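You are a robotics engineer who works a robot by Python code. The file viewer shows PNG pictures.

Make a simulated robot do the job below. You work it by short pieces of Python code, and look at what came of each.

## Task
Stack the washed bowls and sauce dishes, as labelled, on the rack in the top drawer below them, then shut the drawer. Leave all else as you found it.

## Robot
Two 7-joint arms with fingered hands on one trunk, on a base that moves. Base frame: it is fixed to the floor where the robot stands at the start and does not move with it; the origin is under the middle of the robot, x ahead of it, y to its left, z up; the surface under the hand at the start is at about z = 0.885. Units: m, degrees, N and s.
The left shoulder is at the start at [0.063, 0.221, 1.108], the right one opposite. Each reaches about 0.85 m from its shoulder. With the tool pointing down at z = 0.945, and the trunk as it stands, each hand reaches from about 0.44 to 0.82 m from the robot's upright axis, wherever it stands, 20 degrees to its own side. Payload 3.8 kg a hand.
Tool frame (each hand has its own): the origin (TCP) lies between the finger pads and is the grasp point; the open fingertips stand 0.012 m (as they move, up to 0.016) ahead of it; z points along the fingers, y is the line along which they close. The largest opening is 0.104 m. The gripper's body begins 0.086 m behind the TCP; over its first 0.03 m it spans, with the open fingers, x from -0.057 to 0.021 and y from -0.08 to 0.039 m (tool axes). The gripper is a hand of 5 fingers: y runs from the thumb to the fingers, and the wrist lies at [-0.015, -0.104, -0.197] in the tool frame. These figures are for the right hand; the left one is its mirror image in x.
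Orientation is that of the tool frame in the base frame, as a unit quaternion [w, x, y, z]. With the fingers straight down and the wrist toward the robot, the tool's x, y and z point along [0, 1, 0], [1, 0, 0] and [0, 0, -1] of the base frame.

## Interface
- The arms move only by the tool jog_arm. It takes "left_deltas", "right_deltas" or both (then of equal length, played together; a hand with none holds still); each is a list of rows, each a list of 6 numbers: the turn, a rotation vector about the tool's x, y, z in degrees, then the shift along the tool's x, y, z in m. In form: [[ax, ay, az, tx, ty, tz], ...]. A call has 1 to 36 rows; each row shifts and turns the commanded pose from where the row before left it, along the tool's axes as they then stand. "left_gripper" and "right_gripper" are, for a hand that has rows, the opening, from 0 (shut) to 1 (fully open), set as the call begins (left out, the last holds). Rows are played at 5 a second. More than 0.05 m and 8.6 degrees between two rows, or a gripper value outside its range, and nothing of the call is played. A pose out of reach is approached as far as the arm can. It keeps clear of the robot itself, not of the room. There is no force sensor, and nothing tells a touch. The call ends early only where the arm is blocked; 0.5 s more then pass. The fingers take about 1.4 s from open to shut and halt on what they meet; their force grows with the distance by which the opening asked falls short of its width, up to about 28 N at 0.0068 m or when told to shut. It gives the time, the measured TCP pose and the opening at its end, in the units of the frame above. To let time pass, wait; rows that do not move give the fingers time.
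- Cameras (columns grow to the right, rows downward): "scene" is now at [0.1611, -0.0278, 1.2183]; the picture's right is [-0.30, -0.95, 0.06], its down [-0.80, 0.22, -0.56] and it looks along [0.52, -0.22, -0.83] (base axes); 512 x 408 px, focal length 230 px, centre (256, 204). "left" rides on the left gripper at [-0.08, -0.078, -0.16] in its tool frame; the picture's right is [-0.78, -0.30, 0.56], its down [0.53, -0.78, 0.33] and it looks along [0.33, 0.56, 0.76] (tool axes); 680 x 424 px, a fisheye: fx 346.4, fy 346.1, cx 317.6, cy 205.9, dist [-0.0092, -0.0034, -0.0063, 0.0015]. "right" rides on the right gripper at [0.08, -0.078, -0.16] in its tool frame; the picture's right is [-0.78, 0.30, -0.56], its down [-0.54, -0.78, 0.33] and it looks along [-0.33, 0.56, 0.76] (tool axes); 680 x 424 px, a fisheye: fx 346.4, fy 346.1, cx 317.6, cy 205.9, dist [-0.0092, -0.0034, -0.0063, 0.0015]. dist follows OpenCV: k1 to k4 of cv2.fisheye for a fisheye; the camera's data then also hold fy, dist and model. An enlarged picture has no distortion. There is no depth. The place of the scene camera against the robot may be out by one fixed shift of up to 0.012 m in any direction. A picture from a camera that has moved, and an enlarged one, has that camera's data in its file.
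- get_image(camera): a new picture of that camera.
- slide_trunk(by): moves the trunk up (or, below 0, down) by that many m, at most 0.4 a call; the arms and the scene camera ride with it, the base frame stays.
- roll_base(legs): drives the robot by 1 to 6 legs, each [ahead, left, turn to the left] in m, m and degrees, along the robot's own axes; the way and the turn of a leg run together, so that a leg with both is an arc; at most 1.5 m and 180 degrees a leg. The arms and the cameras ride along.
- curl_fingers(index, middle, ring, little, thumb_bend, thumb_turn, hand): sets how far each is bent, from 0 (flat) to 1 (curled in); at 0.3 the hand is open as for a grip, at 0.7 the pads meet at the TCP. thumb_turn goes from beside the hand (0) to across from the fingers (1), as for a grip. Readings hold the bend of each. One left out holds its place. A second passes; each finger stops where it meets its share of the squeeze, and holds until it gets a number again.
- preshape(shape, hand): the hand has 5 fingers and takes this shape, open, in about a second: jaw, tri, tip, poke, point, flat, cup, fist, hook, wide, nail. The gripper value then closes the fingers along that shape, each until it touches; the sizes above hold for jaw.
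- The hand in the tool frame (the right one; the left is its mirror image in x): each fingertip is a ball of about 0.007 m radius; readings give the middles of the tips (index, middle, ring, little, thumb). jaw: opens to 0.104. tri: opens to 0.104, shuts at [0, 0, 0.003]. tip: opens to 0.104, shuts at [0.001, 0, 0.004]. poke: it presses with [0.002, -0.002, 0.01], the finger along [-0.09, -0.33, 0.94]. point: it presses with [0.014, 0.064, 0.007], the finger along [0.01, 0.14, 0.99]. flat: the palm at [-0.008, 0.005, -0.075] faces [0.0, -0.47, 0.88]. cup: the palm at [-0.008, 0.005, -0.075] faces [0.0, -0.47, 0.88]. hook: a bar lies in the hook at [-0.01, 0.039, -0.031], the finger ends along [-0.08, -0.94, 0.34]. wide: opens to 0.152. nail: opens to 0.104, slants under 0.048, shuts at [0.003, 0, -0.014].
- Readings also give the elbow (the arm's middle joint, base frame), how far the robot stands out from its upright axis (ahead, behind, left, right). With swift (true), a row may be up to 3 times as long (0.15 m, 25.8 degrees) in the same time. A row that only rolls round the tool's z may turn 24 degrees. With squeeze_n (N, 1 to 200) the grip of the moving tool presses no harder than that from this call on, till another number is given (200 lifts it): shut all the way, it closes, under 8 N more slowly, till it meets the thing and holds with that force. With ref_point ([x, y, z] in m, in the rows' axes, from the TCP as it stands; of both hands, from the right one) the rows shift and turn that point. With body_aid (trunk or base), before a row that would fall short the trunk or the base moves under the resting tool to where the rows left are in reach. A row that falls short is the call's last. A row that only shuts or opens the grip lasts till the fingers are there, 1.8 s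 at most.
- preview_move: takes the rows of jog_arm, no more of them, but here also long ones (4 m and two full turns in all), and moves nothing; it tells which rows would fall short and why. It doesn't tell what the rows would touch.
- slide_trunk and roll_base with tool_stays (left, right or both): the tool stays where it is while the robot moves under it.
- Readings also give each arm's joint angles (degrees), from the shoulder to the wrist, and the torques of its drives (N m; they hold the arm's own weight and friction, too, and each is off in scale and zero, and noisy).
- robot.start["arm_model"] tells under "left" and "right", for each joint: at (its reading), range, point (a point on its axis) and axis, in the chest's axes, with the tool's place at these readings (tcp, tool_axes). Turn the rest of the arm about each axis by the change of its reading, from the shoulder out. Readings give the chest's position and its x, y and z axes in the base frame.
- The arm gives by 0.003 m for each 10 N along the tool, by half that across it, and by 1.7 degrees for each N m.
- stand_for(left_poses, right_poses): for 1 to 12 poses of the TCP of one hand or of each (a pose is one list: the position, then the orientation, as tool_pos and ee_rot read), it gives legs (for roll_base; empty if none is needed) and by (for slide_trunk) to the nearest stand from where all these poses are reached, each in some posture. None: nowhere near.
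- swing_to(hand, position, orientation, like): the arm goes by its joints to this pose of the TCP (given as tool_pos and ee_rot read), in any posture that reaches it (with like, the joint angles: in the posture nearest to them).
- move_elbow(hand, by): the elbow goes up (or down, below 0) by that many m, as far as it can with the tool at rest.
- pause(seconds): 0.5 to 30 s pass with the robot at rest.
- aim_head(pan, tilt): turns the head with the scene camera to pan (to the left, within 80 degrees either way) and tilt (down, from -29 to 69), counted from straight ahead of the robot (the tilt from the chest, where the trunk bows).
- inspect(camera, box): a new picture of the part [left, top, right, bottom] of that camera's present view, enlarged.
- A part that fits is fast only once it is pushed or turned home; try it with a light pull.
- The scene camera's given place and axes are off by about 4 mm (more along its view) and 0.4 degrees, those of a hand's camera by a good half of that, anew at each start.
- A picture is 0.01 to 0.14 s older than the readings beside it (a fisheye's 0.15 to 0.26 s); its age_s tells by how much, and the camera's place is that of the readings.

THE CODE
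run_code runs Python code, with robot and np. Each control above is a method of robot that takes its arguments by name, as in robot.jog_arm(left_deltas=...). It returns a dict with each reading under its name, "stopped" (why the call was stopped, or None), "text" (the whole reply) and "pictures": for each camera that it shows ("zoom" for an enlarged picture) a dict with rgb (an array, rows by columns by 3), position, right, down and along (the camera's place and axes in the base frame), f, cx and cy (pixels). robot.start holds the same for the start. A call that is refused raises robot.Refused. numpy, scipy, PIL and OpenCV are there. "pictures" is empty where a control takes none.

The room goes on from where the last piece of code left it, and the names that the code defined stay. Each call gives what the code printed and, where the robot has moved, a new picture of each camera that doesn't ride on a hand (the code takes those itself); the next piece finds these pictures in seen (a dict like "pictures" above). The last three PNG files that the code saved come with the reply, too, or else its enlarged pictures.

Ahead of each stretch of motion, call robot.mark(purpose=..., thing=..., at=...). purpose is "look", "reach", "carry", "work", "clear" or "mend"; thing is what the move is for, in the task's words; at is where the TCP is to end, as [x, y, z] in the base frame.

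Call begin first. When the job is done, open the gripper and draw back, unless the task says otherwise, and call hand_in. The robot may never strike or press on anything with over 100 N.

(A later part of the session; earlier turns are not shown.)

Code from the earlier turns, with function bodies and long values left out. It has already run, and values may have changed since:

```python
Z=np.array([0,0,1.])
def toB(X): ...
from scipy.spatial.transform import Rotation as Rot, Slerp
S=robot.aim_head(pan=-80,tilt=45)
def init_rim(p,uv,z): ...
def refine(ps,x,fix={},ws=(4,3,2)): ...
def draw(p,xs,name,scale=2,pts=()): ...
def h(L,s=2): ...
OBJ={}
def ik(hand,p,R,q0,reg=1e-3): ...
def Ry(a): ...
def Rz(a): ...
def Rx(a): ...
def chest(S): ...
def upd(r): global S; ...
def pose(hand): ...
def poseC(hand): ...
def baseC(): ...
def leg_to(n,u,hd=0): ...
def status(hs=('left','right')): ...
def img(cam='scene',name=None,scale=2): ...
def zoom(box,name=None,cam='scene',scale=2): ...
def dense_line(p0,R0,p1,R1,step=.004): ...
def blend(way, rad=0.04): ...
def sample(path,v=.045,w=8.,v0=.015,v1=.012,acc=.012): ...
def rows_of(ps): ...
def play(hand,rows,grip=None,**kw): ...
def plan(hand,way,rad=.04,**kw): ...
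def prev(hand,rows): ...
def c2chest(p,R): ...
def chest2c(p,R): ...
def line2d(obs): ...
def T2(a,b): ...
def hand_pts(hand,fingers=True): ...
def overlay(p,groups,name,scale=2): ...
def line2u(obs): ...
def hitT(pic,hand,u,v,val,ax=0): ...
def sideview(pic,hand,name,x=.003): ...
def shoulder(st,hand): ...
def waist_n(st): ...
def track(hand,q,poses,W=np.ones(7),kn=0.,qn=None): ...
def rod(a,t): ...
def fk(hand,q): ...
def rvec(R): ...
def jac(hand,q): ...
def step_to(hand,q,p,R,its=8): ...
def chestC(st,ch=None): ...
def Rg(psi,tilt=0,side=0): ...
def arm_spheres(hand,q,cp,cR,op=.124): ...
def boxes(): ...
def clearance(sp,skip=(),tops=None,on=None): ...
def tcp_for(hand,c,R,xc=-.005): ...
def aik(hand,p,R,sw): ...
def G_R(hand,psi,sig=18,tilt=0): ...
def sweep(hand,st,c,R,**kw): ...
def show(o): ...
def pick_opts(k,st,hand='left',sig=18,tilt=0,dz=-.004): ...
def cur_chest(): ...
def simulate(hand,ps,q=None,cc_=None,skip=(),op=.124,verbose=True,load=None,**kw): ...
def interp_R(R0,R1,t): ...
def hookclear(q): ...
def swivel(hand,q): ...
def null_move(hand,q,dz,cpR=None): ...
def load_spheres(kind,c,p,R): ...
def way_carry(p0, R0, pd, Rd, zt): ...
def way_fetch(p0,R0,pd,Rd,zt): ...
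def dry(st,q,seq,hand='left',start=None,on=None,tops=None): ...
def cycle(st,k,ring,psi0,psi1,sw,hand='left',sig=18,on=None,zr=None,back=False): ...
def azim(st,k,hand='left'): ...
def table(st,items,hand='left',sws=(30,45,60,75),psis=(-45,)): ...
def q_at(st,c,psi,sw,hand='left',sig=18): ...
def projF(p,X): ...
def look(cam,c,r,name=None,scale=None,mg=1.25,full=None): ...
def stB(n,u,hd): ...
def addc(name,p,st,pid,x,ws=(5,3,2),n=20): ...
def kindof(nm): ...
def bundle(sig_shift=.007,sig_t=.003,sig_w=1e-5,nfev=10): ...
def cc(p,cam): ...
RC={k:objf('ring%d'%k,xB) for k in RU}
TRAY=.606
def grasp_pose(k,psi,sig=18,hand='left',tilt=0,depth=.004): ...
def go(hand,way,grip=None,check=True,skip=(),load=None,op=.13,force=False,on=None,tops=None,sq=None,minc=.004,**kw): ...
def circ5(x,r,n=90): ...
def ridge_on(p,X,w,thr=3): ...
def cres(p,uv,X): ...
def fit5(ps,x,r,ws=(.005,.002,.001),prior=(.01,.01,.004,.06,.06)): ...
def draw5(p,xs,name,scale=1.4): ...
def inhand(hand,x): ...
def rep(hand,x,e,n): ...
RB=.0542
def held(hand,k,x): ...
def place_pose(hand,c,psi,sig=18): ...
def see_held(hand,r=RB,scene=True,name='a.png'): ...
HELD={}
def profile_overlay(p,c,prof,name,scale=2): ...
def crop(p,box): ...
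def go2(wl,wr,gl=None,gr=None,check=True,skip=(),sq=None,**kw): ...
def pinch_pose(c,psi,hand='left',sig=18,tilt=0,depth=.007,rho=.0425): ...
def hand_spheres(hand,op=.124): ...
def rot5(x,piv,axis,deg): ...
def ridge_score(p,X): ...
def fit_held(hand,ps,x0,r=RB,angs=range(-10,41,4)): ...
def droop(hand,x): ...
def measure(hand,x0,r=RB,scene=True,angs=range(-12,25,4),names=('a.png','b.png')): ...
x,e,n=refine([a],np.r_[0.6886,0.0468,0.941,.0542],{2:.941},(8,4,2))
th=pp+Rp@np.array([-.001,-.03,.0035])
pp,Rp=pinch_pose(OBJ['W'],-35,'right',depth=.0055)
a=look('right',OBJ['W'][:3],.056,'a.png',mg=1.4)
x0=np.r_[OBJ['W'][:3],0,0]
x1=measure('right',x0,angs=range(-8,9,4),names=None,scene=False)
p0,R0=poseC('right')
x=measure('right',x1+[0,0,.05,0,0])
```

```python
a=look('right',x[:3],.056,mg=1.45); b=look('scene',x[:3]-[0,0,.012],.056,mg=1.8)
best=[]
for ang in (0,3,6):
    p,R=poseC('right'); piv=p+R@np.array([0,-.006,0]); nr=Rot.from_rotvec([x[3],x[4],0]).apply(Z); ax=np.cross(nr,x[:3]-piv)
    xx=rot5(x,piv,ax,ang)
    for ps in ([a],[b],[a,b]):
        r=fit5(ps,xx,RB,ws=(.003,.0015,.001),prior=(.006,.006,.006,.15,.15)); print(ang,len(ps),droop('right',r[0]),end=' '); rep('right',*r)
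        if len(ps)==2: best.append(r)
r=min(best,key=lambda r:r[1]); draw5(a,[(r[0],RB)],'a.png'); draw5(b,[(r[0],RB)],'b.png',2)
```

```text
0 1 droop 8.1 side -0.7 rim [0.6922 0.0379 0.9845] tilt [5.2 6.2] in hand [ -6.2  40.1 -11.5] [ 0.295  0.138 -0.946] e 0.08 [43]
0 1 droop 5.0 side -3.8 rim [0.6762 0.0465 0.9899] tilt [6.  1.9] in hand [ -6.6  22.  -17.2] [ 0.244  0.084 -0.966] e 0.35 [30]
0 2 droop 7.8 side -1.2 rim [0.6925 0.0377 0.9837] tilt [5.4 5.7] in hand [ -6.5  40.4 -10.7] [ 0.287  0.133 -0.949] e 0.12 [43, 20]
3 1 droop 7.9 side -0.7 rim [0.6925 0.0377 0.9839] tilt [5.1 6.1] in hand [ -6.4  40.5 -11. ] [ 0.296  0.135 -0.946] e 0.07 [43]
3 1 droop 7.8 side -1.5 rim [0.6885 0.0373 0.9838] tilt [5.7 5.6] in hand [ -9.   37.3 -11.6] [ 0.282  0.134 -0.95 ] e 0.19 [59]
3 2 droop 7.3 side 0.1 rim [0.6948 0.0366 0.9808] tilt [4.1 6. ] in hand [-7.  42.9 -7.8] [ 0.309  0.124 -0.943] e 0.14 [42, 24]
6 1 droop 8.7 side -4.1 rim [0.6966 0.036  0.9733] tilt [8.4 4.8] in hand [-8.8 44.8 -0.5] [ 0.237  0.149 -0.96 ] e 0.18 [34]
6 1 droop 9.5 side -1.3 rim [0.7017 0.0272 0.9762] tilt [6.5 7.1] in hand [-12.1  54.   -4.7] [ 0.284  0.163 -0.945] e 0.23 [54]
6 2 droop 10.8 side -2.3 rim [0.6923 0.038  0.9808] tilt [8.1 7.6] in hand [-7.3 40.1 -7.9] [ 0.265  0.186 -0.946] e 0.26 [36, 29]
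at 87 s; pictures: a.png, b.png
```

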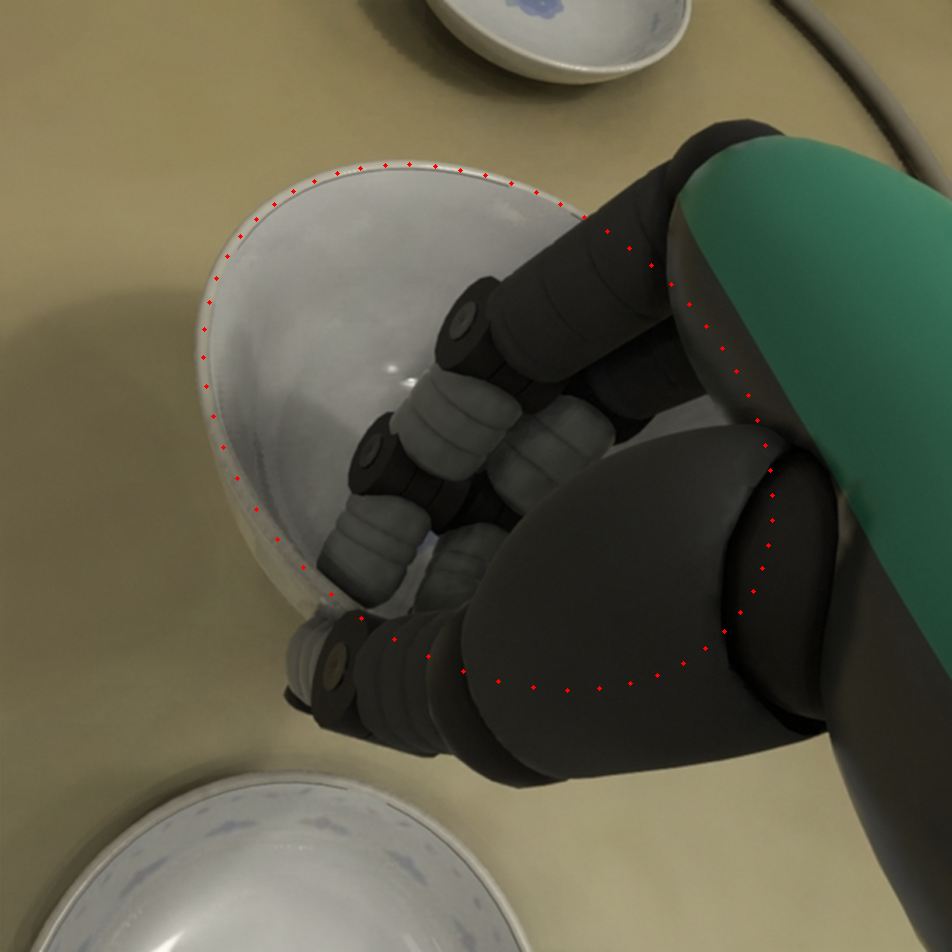

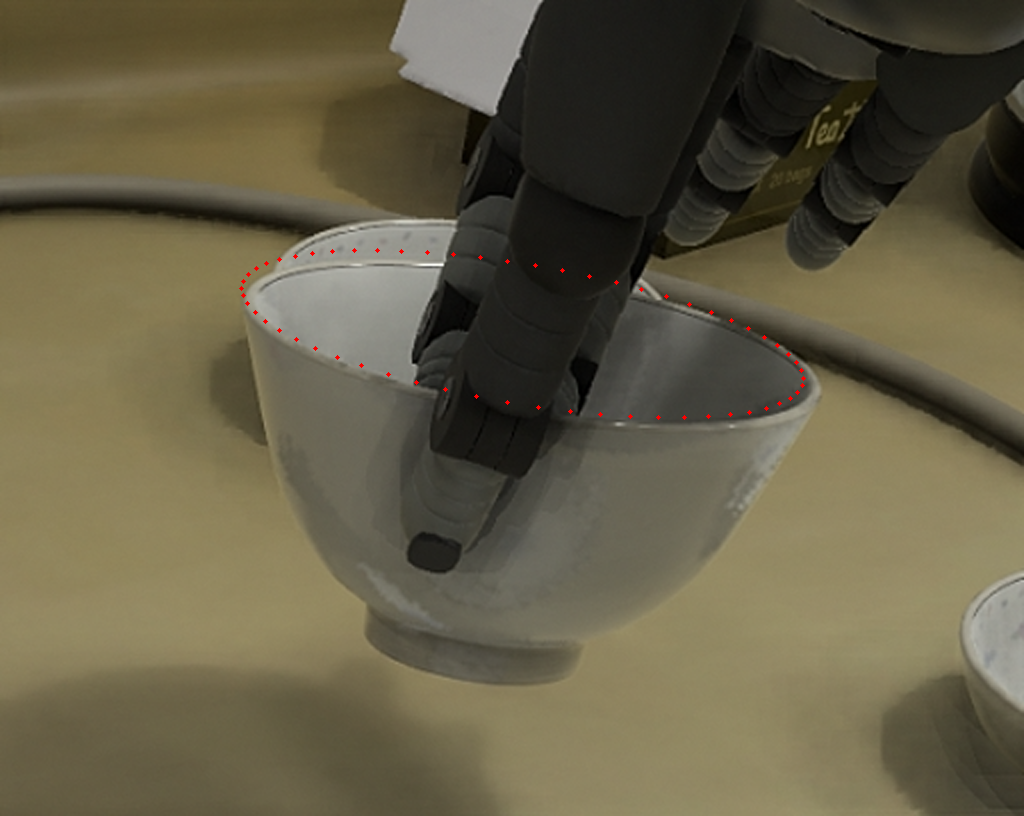

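```python
def level_R(hand,nh,psi,frac=1.,sig=18):
    R=G_R(hand,psi,sig); nw=R@nh; ax=np.cross(nw,Z); s=np.linalg.norm(ax)
    return R if s<1e-6 else Rot.from_rotvec(ax/s*np.arcsin(s)*frac).as_matrix()@R
def mkload(kind,c,nh):
    prof=[(0,.054,.003),(-.018,.048,.004),(-.036,.038,.005),(-.052,.02,.004)] if kind=='b' else [(0,.05,.003),(-.012,.042,.004),(-.023,.027,.004)]
    e1=np.cross(nh,[0,1.,0]); e1/=np.linalg.norm(e1); e2=np.cross(nh,e1)
    return np.array([[*(c+nh*dz+r*(np.cos(a)*e1+np.sin(a)*e2)),rr] for dz,r,rr in prof for a in np.linspace(0,2*np.pi,12,endpoint=False)])
def sethold(hand,k,c,nh):
    nh=np.array(nh,float); nh/=np.linalg.norm(nh); c=np.array(c,float)
    HELD[hand]=dict(k=k,c=c,n=nh,h=.028 if k[0]=='d' else .056,load=mkload('d' if k[0]=='d' else 'b',c,nh))
def put_pose(hand,foot,psi,frac=1.):
    H=HELD[hand]; R=level_R(hand,H['n'],psi,frac); return np.array(foot)-R@(H['c']-H['n']*H['h']),R
sethold('right','W',[-.0065,.0395,-.0115],[.29,.14,-.946])
p0,R0=poseC('right')
for psi in (50,60,70,80):
  for fr in (.5,1):
    pd,Rd=put_pose('right',[*RC[1][:2],TRAY+.003],psi,fr)
    ps=sample(blend([(p0,R0)]+way_carry(p0,R0,pd,Rd,1.022)))
    print(psi,fr,pd.round(3),end=''); simulate('right',ps,load=HELD['right']['load'],skip=('tray',))
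```

```text
50 0.5 [0.334 0.425 0.653]  rows 23 clear -9 panel sph 17 row 22 | load 32 Grey 7| err 0.1 | lim j4 4 | dq 9 | q [ 36.  52. -70. 114.  55. -33.   8.] elb [0.14 0.03 0.93]
50 1 [0.332 0.423 0.65 ]  rows 23 clear -22 panel sph 17 row 22 | load 34 Grey 7| err 0.1 | lim j4 1 | dq 9 | q [ 34.  54. -70. 115.  54. -27.   5.] elb [0.13 0.02 0.93]
60 0.5 [0.338 0.42  0.653]  rows 24 clear 5 panel sph 17 row 23 | load 31 Grey 7| err 0.1 | lim j4 9 | dq 8 | q [ 36.  50. -66. 110.  71. -38. -15.] elb [0.15 0.03 0.93]
60 1 [0.336 0.418 0.65 ]  rows 24 clear -5 panel sph 17 row 23 | load 33 Grey 7| err 0.1 | lim j4 7 | dq 8 | q [ 34.  51. -66. 110.  75. -34. -21.] elb [0.14 0.03 0.93]
70 0.5 [0.343 0.416 0.653]  rows 25 clear 17 panel sph 7 row 24 | load 31 Grey 7| err 0.1 | lim j4 15 | dq 7 | q [ 37.  46. -63. 105.  81. -47. -31.] elb [0.16 0.05 0.92]
70 1 [0.341 0.413 0.65 ]  rows 25 clear 8 panel sph 7 row 24 | load 33 Grey 7| err 0.1 | lim j4 13 | dq 7 | q [ 34.  48. -61. 104.  86. -44. -38.] elb [0.15 0.04 0.92]
80 0.5 [0.348 0.413 0.653]  rows 26 clear 16 panel sph 6 row 25 | load 31 Grey 8| err 0.1 | lim j4 21 | dq 6 | q [ 39.  42. -62.  99.  87. -56. -43.] elb [0.17 0.06 0.91]
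80 1 [0.347 0.41  0.65 ]  rows 26 clear 9 panel sph 6 row 25 | load 33 Grey 8| err 0.1 | lim j4 20 | dq 6 | q [ 37.  43. -59.  98.  91. -54. -49.] elb [0.16 0.06 0.91]
at 87 s; pictures: none, as the robot has not moved
```

```python
pd,Rd=put_pose('right',[*RC[1][:2],TRAY+.06],72,.8)
ok=go('right',way_carry(p0,R0,pd,Rd,1.022),load=HELD['right']['load'],v=.04,v1=.008)
status(['right']); print(S['right_bend'])
def xheld(hand):
    p,R=poseC(hand); H=HELD[hand]; nw=R@H['n']; ax=np.cross(Z,nw); s=np.linalg.norm(ax)
    return np.r_[p+R@H['c'],(ax/max(s,1e-9)*np.arcsin(s))[:2]]
x=measure('right',xheld('right'),angs=range(-4,9,4))
img('right','r.png',1.4);
```

```text
rows 25 clear 45 sideL sph 35 row 24 | load 32 Grey 8| err 0.1 | lim j4 15 | dq 6 | q [ 39.  50. -60. 112.  85. -51. -30.] elb [0.16 0.03 0.93]
t 92.6 base [-0.0045  0.4598 -1.1589] chest [0.0188 0.4636 1.1162] stopped None
right [0.3419 0.4143 0.706 ] y [0.31 0.95 0.1 ] z [-0.25  0.18 -0.95] open 0.0019 q [39.1, 50.2, -60.2, 112.3, 84.0, -50.6, -28.4] elb [0.16  0.032 0.935]
[0.75, 0.77, 0.0, 0.0, 0.71, 1.0]
rim [0.3639 0.4486 0.7133] tilt [-2.5  1.4] in hand [-8.8 40.  -6.2] [ 0.287  0.15  -0.946] e 0.06 [43]
   hand cam: droop 2.9 side -0.5
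rim [0.3621 0.4467 0.7143] tilt [-1.3  2. ] in hand [-7.4 37.7 -7. ] [ 0.271  0.133 -0.953] e 0.04 [49]
   scene: droop 1.9 side -1.5
at 93 s; pictures: scene, a.png, b.png, r.png
```

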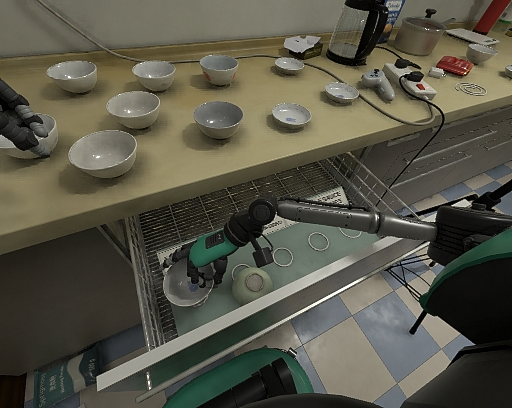

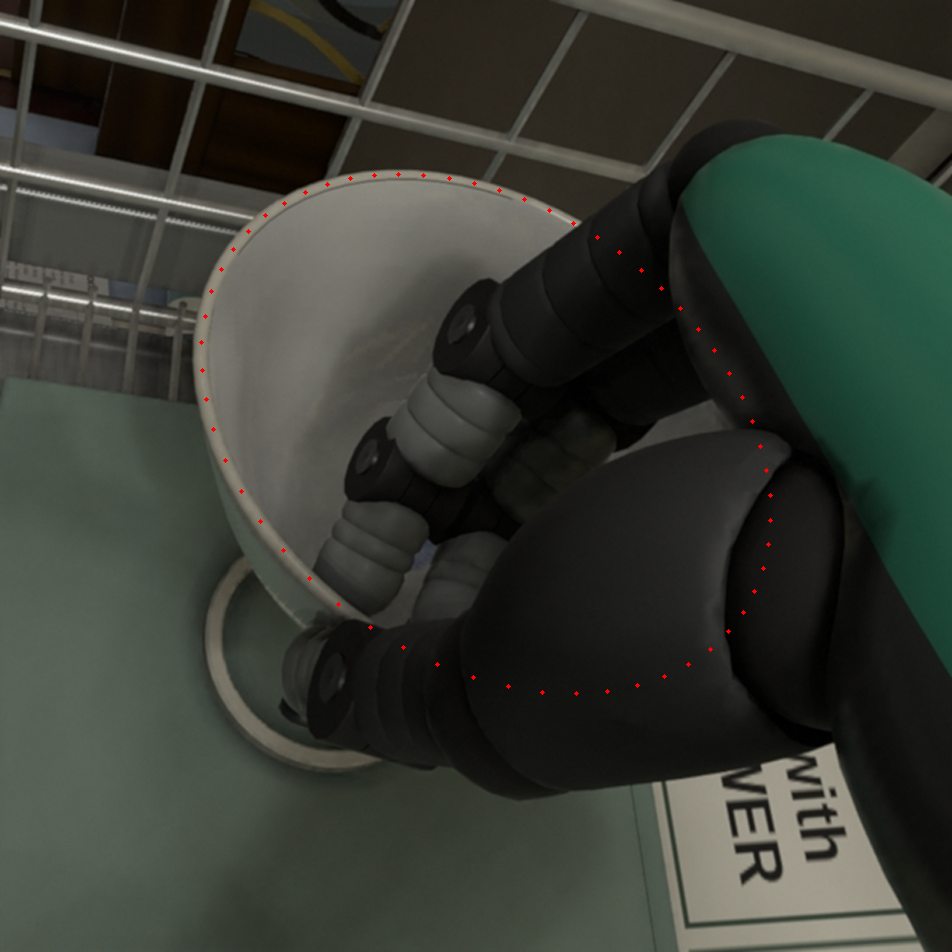

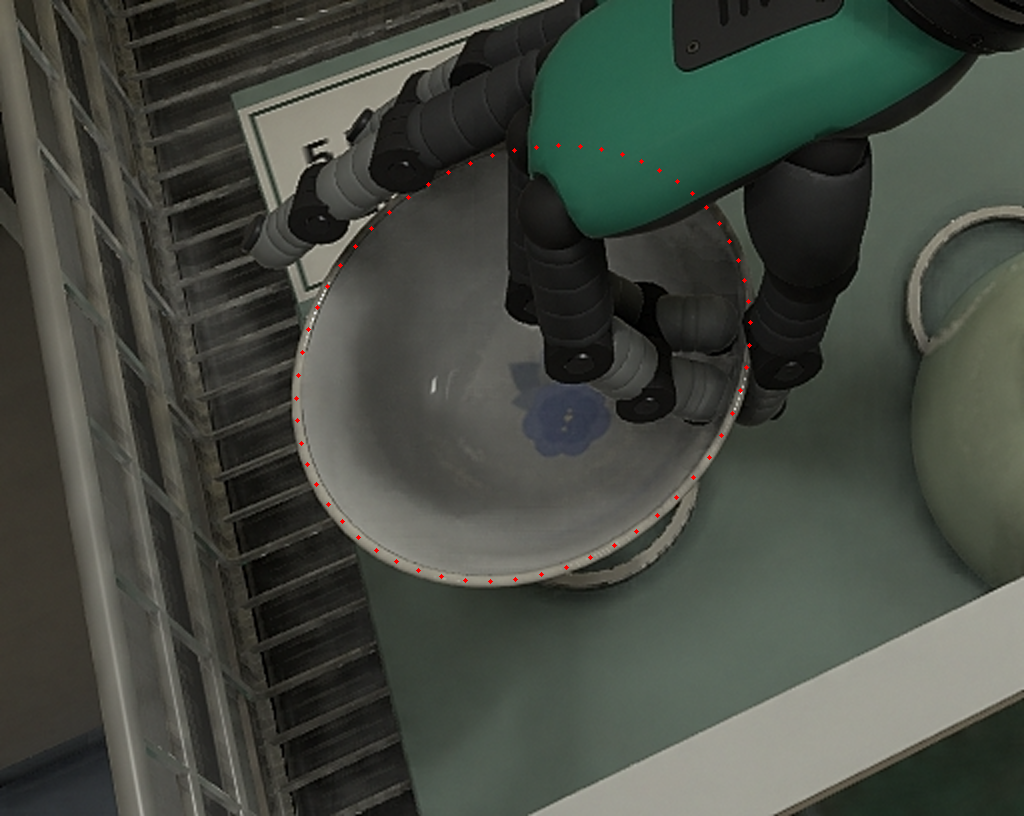

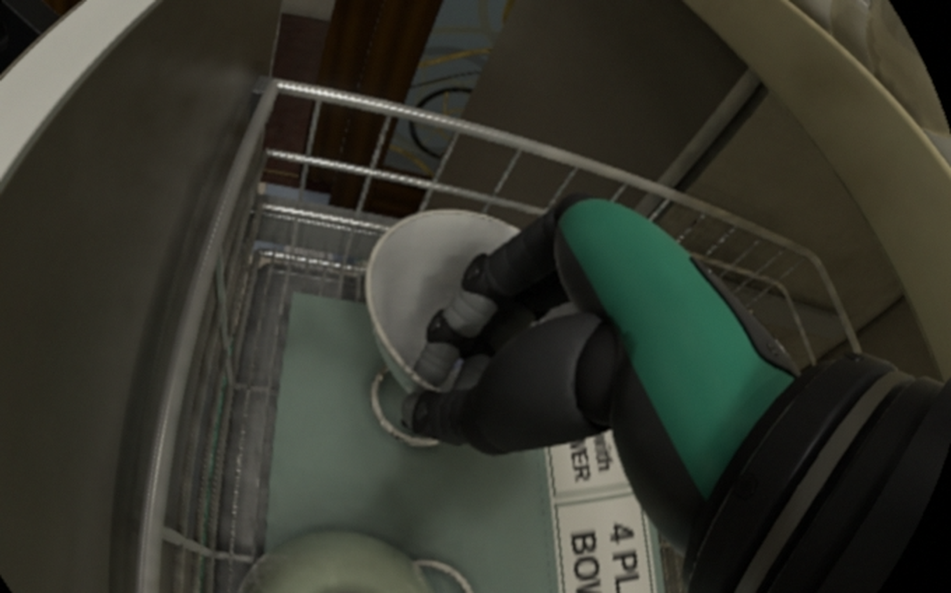

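```python
zr=look('right',RC[1][:3],.032,mg=1.3)
xr,e,n=refine([zr],RC[1].copy(),{2:RC[1][2],3:RC[1][3]},(14,8,4)); print(xr,e,n)
xr2,e,n=refine([zr],xr,{2:RC[1][2]},(6,4)); print(xr2,e,n)
draw(zr,[xr,RC[1]],'a.png',1.3)
def foot_of(x,h=.056): return x[:3]-Rot.from_rotvec([x[3],x[4],0]).apply(Z)*h
print('foot',foot_of(x),'scene',foot_of(np.r_[.3621,.4467,.7143,np.radians([-1.3,2.])]))
print(S['time'])
```

```text
[0.3631 0.4441 0.6094 0.028 ] 0.6745888821048379 [30]
[0.3628 0.4438 0.6094 0.0276] 0.46584528127214586 [37]
foot [0.3625 0.4461 0.6573] scene [0.3601 0.4454 0.6583]
92.6
at 93 s; pictures: a.png
```

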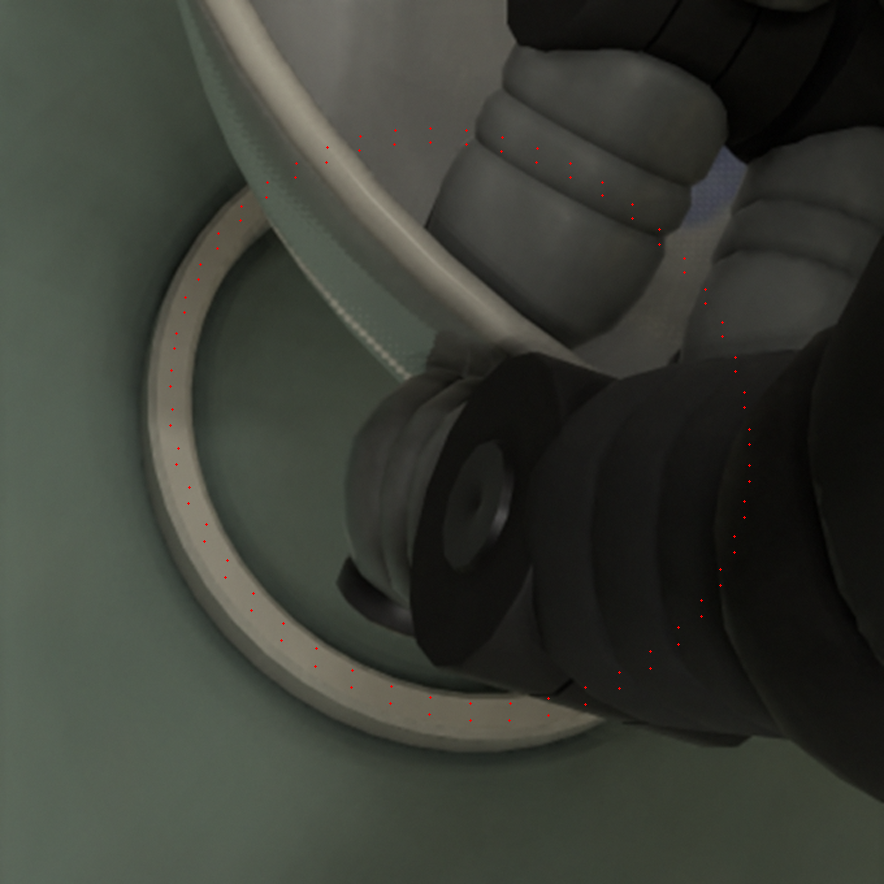

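```python
p,R=poseC('right')
pd=p+[.0013,-.001,-.0515]
ok=go('right',[(pd,R)],skip=('tray',),v=.02,v1=.005,v0=.015)
status(['right']); print(S['right_bend'])
x=measure('right',x+[.0013,-.001,-.0515,0,0],angs=range(-4,5,4)); print('foot',foot_of(x))
```

```text
rows 4 clear 17 panel sph 7 row 3 | load 9000 None None| err 0.1 | lim j4 32 | dq 3 | q [ 36.  47. -62. 104.  85. -47. -36.] elb [0.16 0.04 0.92]
t 93.8 base [-0.0044  0.4599 -1.1589] chest [0.0188 0.4636 1.1162] stopped None
right [0.3444 0.4131 0.6551] y [0.3  0.95 0.11] z [-0.25  0.19 -0.95] open 0.0019 q [36.3, 46.2, -61.4, 103.6, 85.4, -47.9, -37.2] elb [0.157 0.046 0.916]
[0.75, 0.77, 0.0, 0.0, 0.71, 1.0]
rim [0.3688 0.4471 0.6621] tilt [-2.  1.] in hand [-11.6  40.2  -6.3] [ 0.289  0.149 -0.946] e 0.06 [43]
   hand cam: droop 2.3 side -0.3
rim [0.3657 0.4458 0.6645] tilt [-0.8  1. ] in hand [-8.4 38.4 -8.1] [ 0.282  0.128 -0.951] e 0.05 [50]
   scene: droop 1.0 side -0.8
foot [0.3678 0.4451 0.6062]
at 94 s; pictures: scene, a.png, b.png
```

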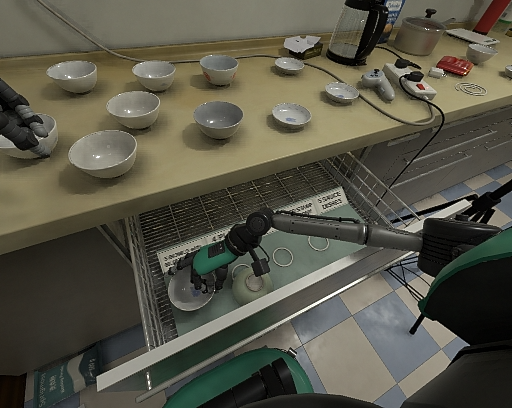

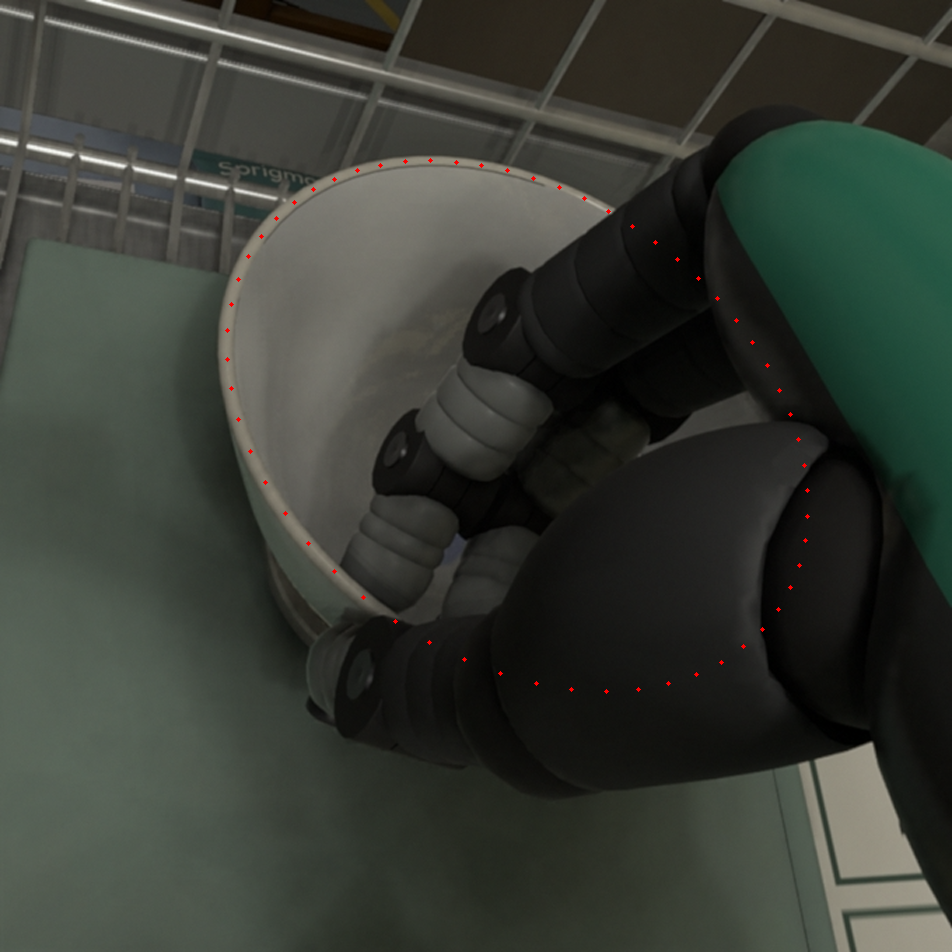

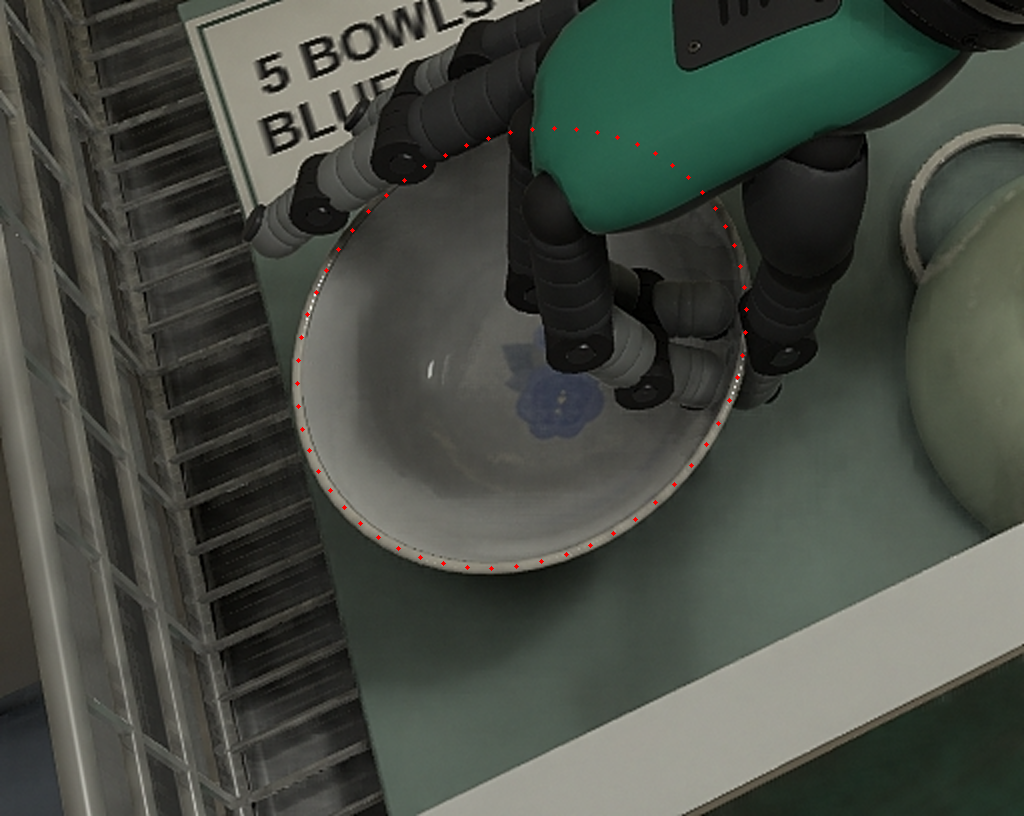

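```python
robot.mark(purpose='clear',thing='bowl with blue flower',at=list(map(float,toB(poseC('right')[0]+[0,0,.1]))))
upd(robot.curl_fingers(hand='right',thumb_bend=.52)); print(S['time'],S['right_bend'],S['right_fingertips'])
x=measure('right',x,angs=range(-4,5,4)); print('foot',foot_of(x))
```

```text
95.0 [0.76, 0.77, 0.0, 0.0, 0.41, 1.0] [[0.0047, -0.0047, -0.0063], [-0.0097, -0.0058, -0.0112], [-0.0321, 0.0976, -0.0234], [-0.0534, 0.0754, -0.0358], [-0.0013, -0.0421, 0.0039]]
rim [0.3639 0.4444 0.663 ] tilt [-7.1 -1.4] in hand [-7.9 35.2 -6.4] [ 0.346  0.217 -0.913] e 0.10 [48]
   hand cam: droop 6.3 side 3.5
rim [0.3596 0.4454 0.6665] tilt [-7.4 -1.5] in hand [-2.7 35.3 -8.5] [ 0.348  0.223 -0.911] e 0.10 [54]
   scene: droop 6.6 side 3.6
foot [0.3653 0.4375 0.6075]
at 95 s; pictures: scene, a.png, b.png
```

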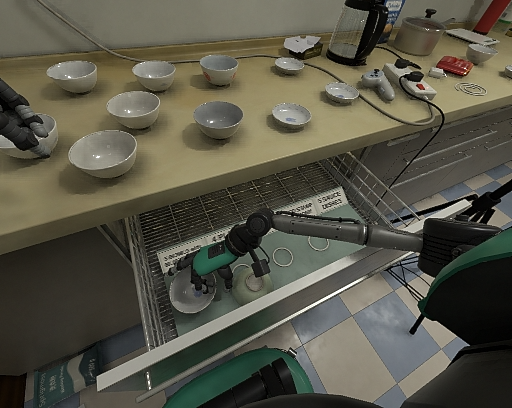

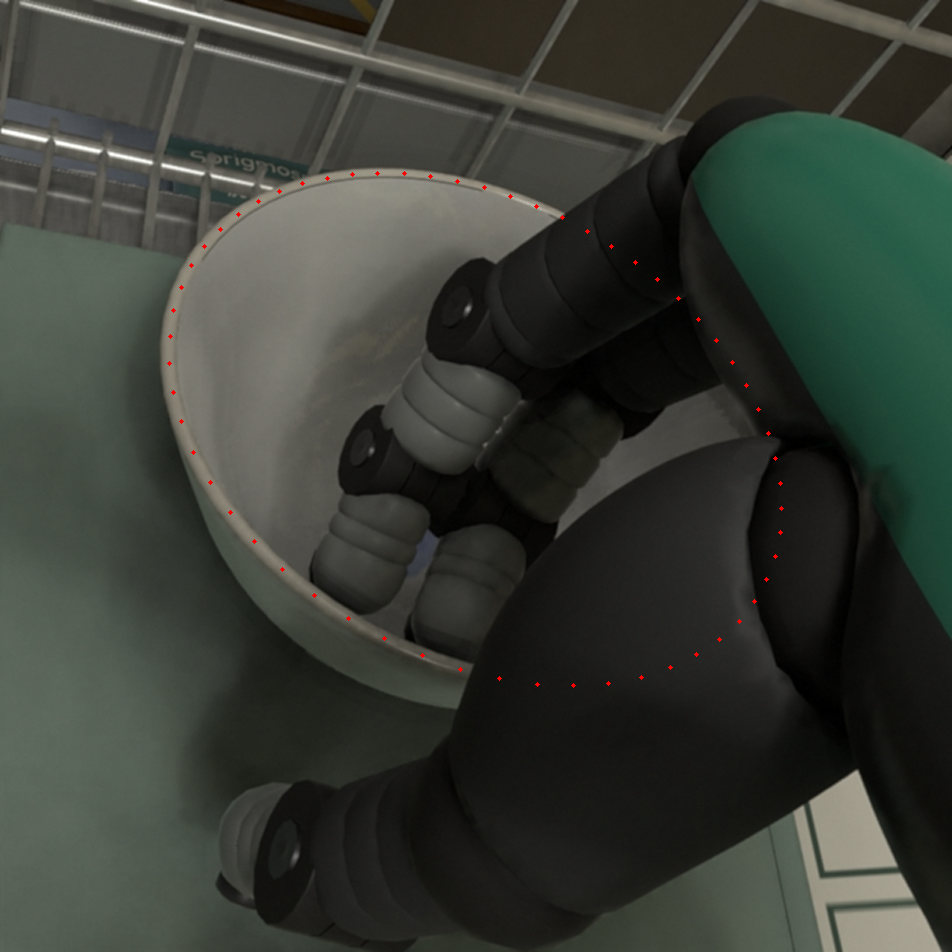

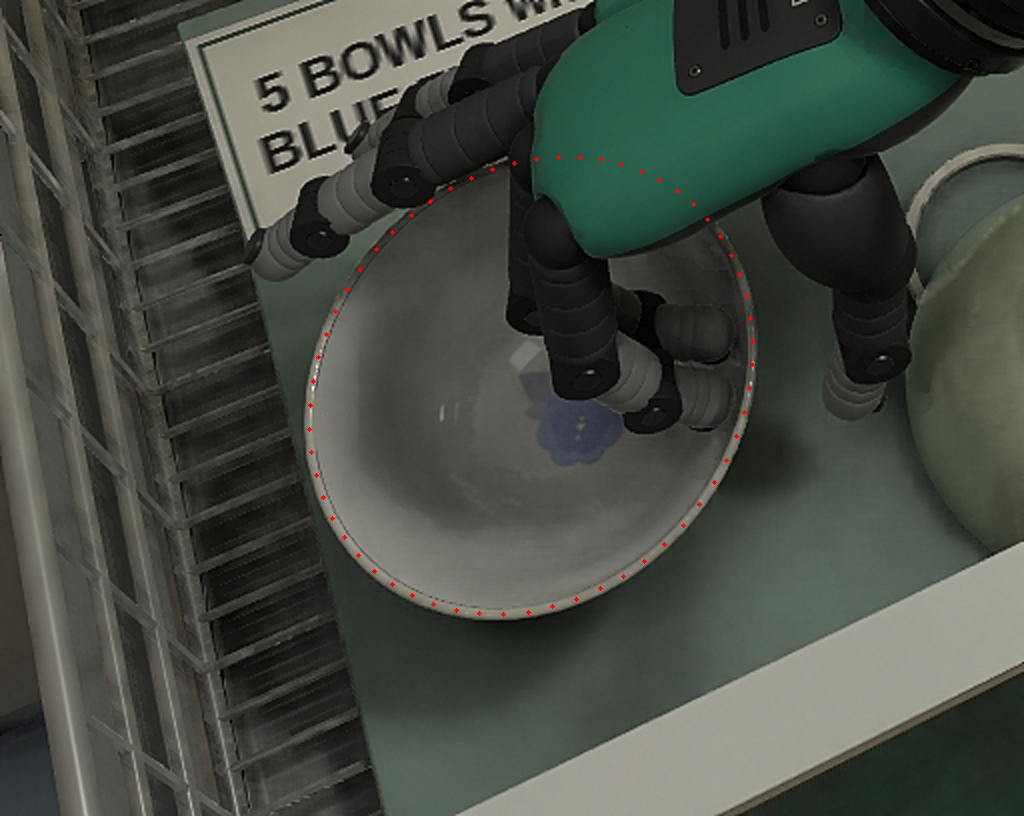

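```python
status(['right']); print(S['right_joint torques'])
x=measure('right',x,angs=range(-4,5,4),names=None); print('foot',foot_of(x))
zr=look('right',RC[1][:3],.04,mg=1.3); draw(zr,[xr],'a.png',1.3)
img('left','l.png',1.3)
z2=look('scene',RC[2][:3],.035,mg=1.3); draw(z2,[RC[2]],'b.png',1.5)
```

```text
t 95.0 base [-0.0044  0.4599 -1.1589] chest [0.0187 0.4636 1.1162] stopped None
right [0.3444 0.4143 0.6554] y [0.3  0.95 0.11] z [-0.25  0.19 -0.95] open 0.0233 q [36.2, 46.3, -61.5, 103.7, 85.2, -47.7, -37.1] elb [0.156 0.045 0.914]
[10.68, 2.83, 4.58, 6.75, 0.88, 0.57, -0.06]
rim [0.3639 0.4444 0.6631] tilt [-7.1 -1.6] in hand [-7.9 35.2 -6.5] [ 0.349  0.217 -0.912] e 0.10 [48]
   hand cam: droop 6.3 side 3.7
rim [0.3603 0.4456 0.6645] tilt [-6.7 -2. ] in hand [-3.9 35.4 -6.7] [ 0.353  0.208 -0.912] e 0.04 [54]
   scene: droop 5.8 side 3.9
foot [0.3654 0.4375 0.6075]
at 95 s; pictures: a.png, l.png, b.png
```

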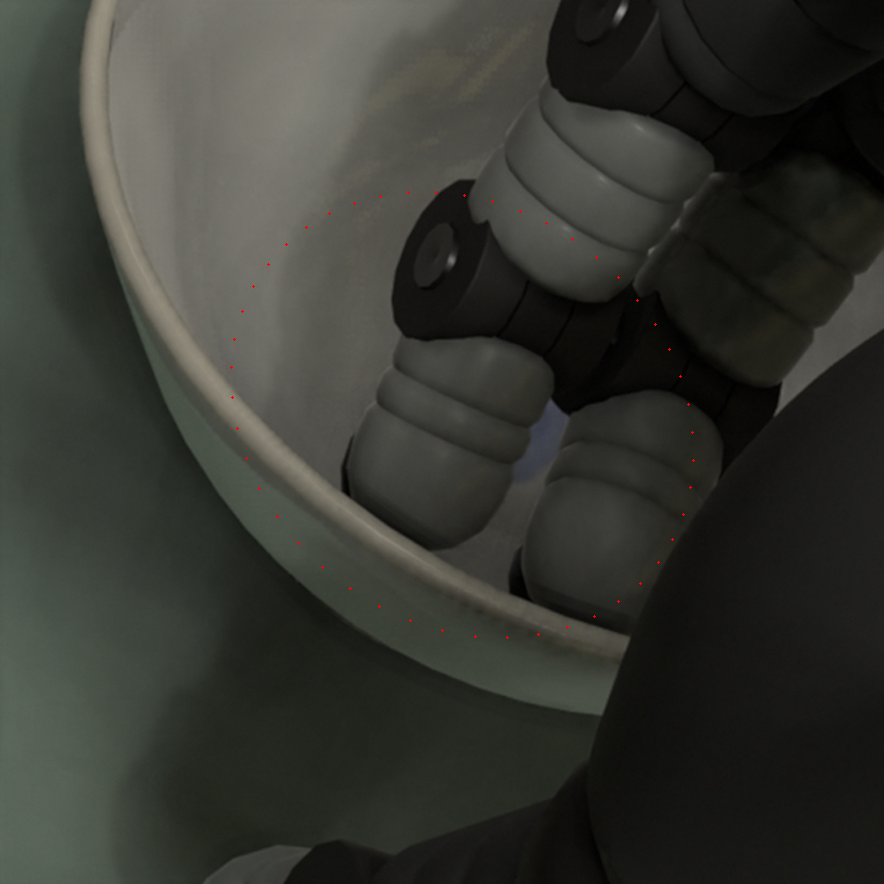

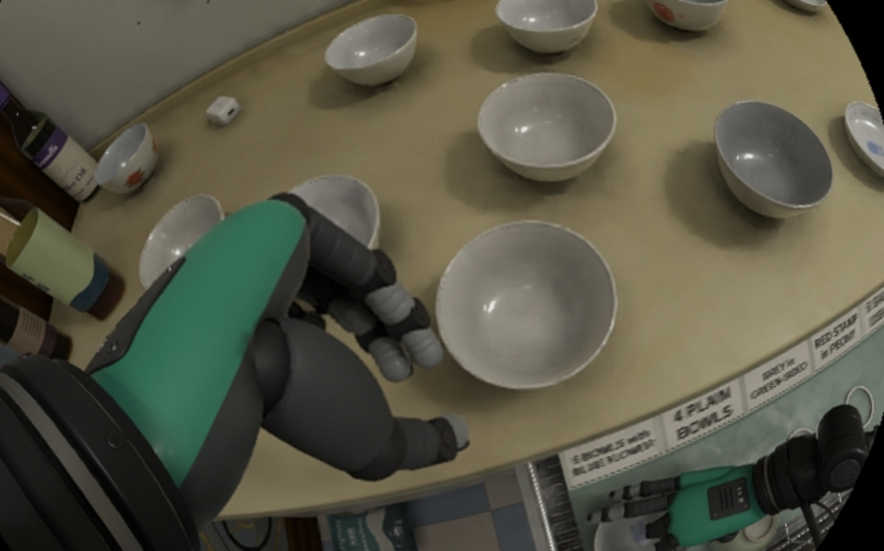

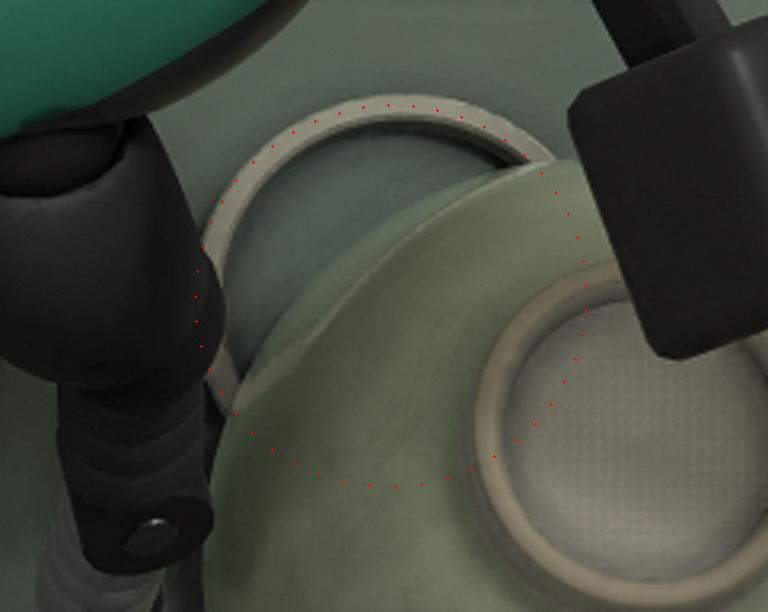

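```python
p,R=poseC('right')
pd=p+[-.001,0,-.004]
robot.mark(purpose='mend',thing='bowl with blue flower',at=list(map(float,toB(pd))))
play('right',rows_of([(p,R),(pd,R)]))
upd(robot.curl_fingers(hand='right',index=.775,middle=.785,thumb_bend=.8)); print(S['time'],S['right_bend'],S['right_fingertips'])
status(['right'])
x=measure('right',x,angs=range(-8,5,4)); print('foot',foot_of(x))
```

```text
97.0 [0.75, 0.77, 0.0, 0.0, 0.69, 1.0] [[0.0049, -0.0034, -0.0052], [-0.0104, -0.0044, -0.0084], [-0.0321, 0.0976, -0.0234], [-0.0534, 0.0754, -0.0358], [-0.0011, -0.0159, 0.0053]]
t 97.0 base [-0.0045  0.4598 -1.1589] chest [0.0174 0.4617 1.1158] stopped None
right [0.3439 0.4125 0.6531] y [0.3  0.95 0.11] z [-0.25  0.19 -0.95] open 0.002 q [36.0, 46.1, -61.5, 103.3, 85.4, -47.6, -37.7] elb [0.157 0.044 0.915]
rim [0.3638 0.4461 0.6632] tilt [-4.9 -1.9] in hand [-6.6 39.  -8.3] [ 0.346  0.18  -0.921] e 0.05 [44]
   hand cam: droop 4.1 side 3.3
rim [0.3626 0.445  0.6637] tilt [-3.8 -1.2] in hand [-5.6 37.5 -8.6] [ 0.331  0.165 -0.929] e 0.02 [51]
   scene: droop 3.3 side 2.3
foot [0.3657 0.4413 0.6075]
at 97 s; pictures: scene, a.png, b.png
```

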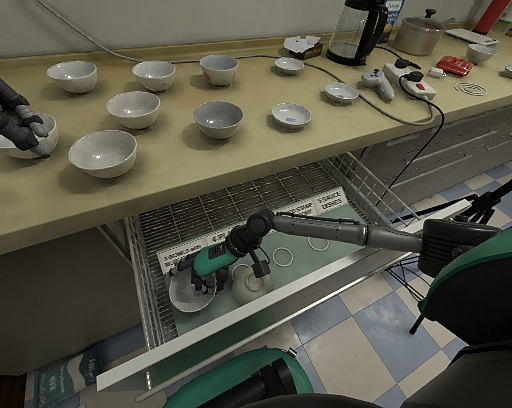

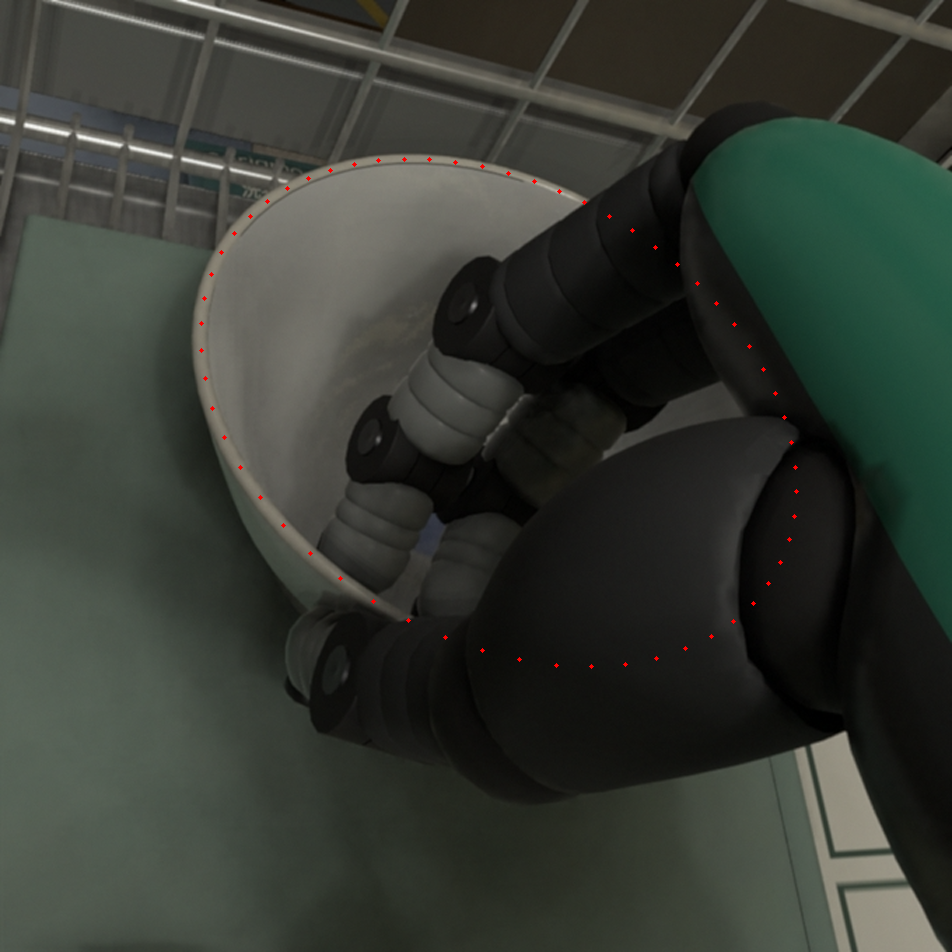

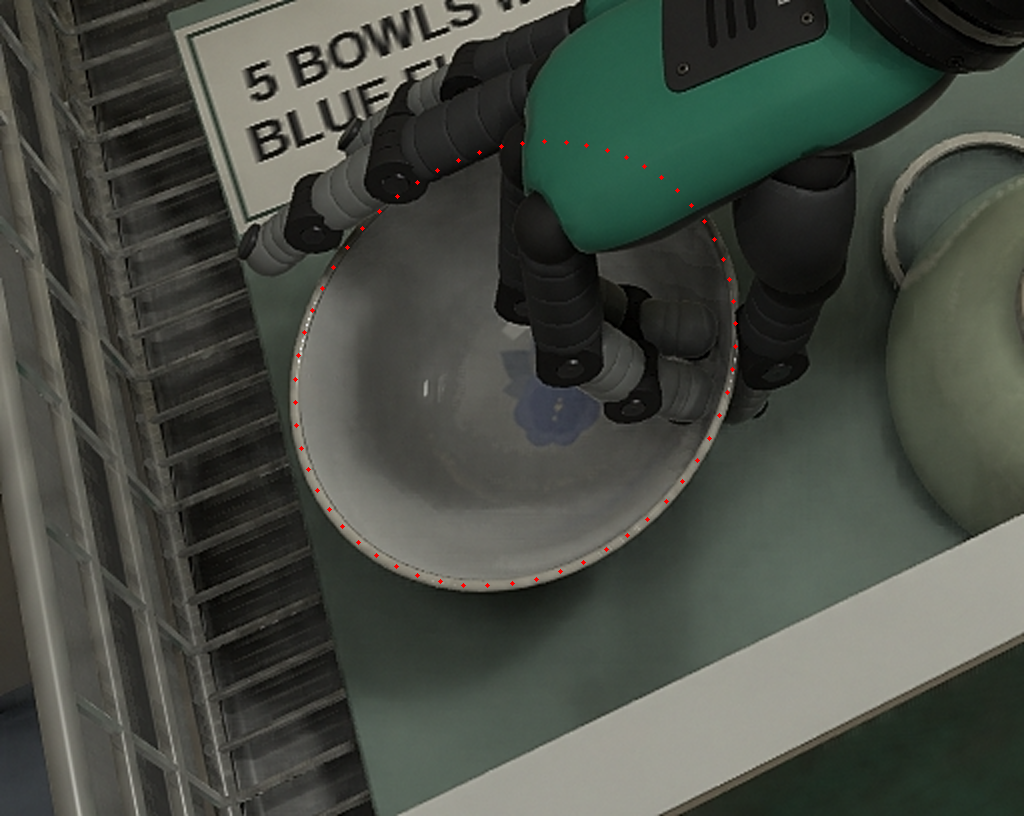

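```python
p,R=poseC('right'); c=np.array([.3632,.4455,.6635])
Q=Rot.from_rotvec(np.radians([3.,1.3,0])).as_matrix()
p1=c+Q@(p-c)+[0,.0012,.001]; R1=Q@R
ps=[(p,R),(p1,R1),(p1-[0,0,.003],R1),(p1-[0,0,.006],R1)]
q,w,e,lw,_=simulate('right',ps,skip=('tray',))
if w[0]>.004: play('right',rows_of(ps))
status(['right']); print(S['right_bend'],S['right_joint torques'],p1-[0,0,.006])
x=measure('right',np.r_[c-[0,0,.004],0,0],angs=range(-4,5,4)); print('foot',foot_of(x))
```

```text
rows 3 clear 6 panel sph 7 row 2 | load 9000 None None| err 0.0 | lim j4 41 | dq 5 | q [ 35.  45. -60. 100.  91. -47. -43.] elb [0.15 0.05 0.91]
t 97.8 base [-0.0044  0.4599 -1.1589] chest [0.0174 0.4616 1.1158] stopped None
right [0.3437 0.4143 0.6472] y [0.31 0.94 0.15] z [-0.27  0.24 -0.93] open 0.0022 q [34.6, 45.2, -60.2, 100.3, 90.5, -47.4, -43.1] elb [0.153 0.049 0.91 ]
[0.75, 0.77, 0.0, 0.0, 0.69, 1.0] [10.1, 2.44, 4.4, 5.67, 0.47, 0.85, -0.19] [0.3436 0.4143 0.6468]
rim [0.3672 0.4464 0.6588] tilt [-0.1 -0.4] in hand [-9.7 39.1 -9.5] [ 0.333  0.15  -0.931] e 0.08 [45]
   hand cam: droop -0.0 side 0.4
rim [0.3645 0.4448 0.6602] tilt [1.2 0.3] in hand [ -7.2  37.  -10.5] [ 0.316  0.132 -0.94 ] e 0.04 [51]
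   scene: droop -1.1 side -0.7
foot [0.3676 0.4463 0.6028]
at 98 s; pictures: scene, a.png, b.png
```

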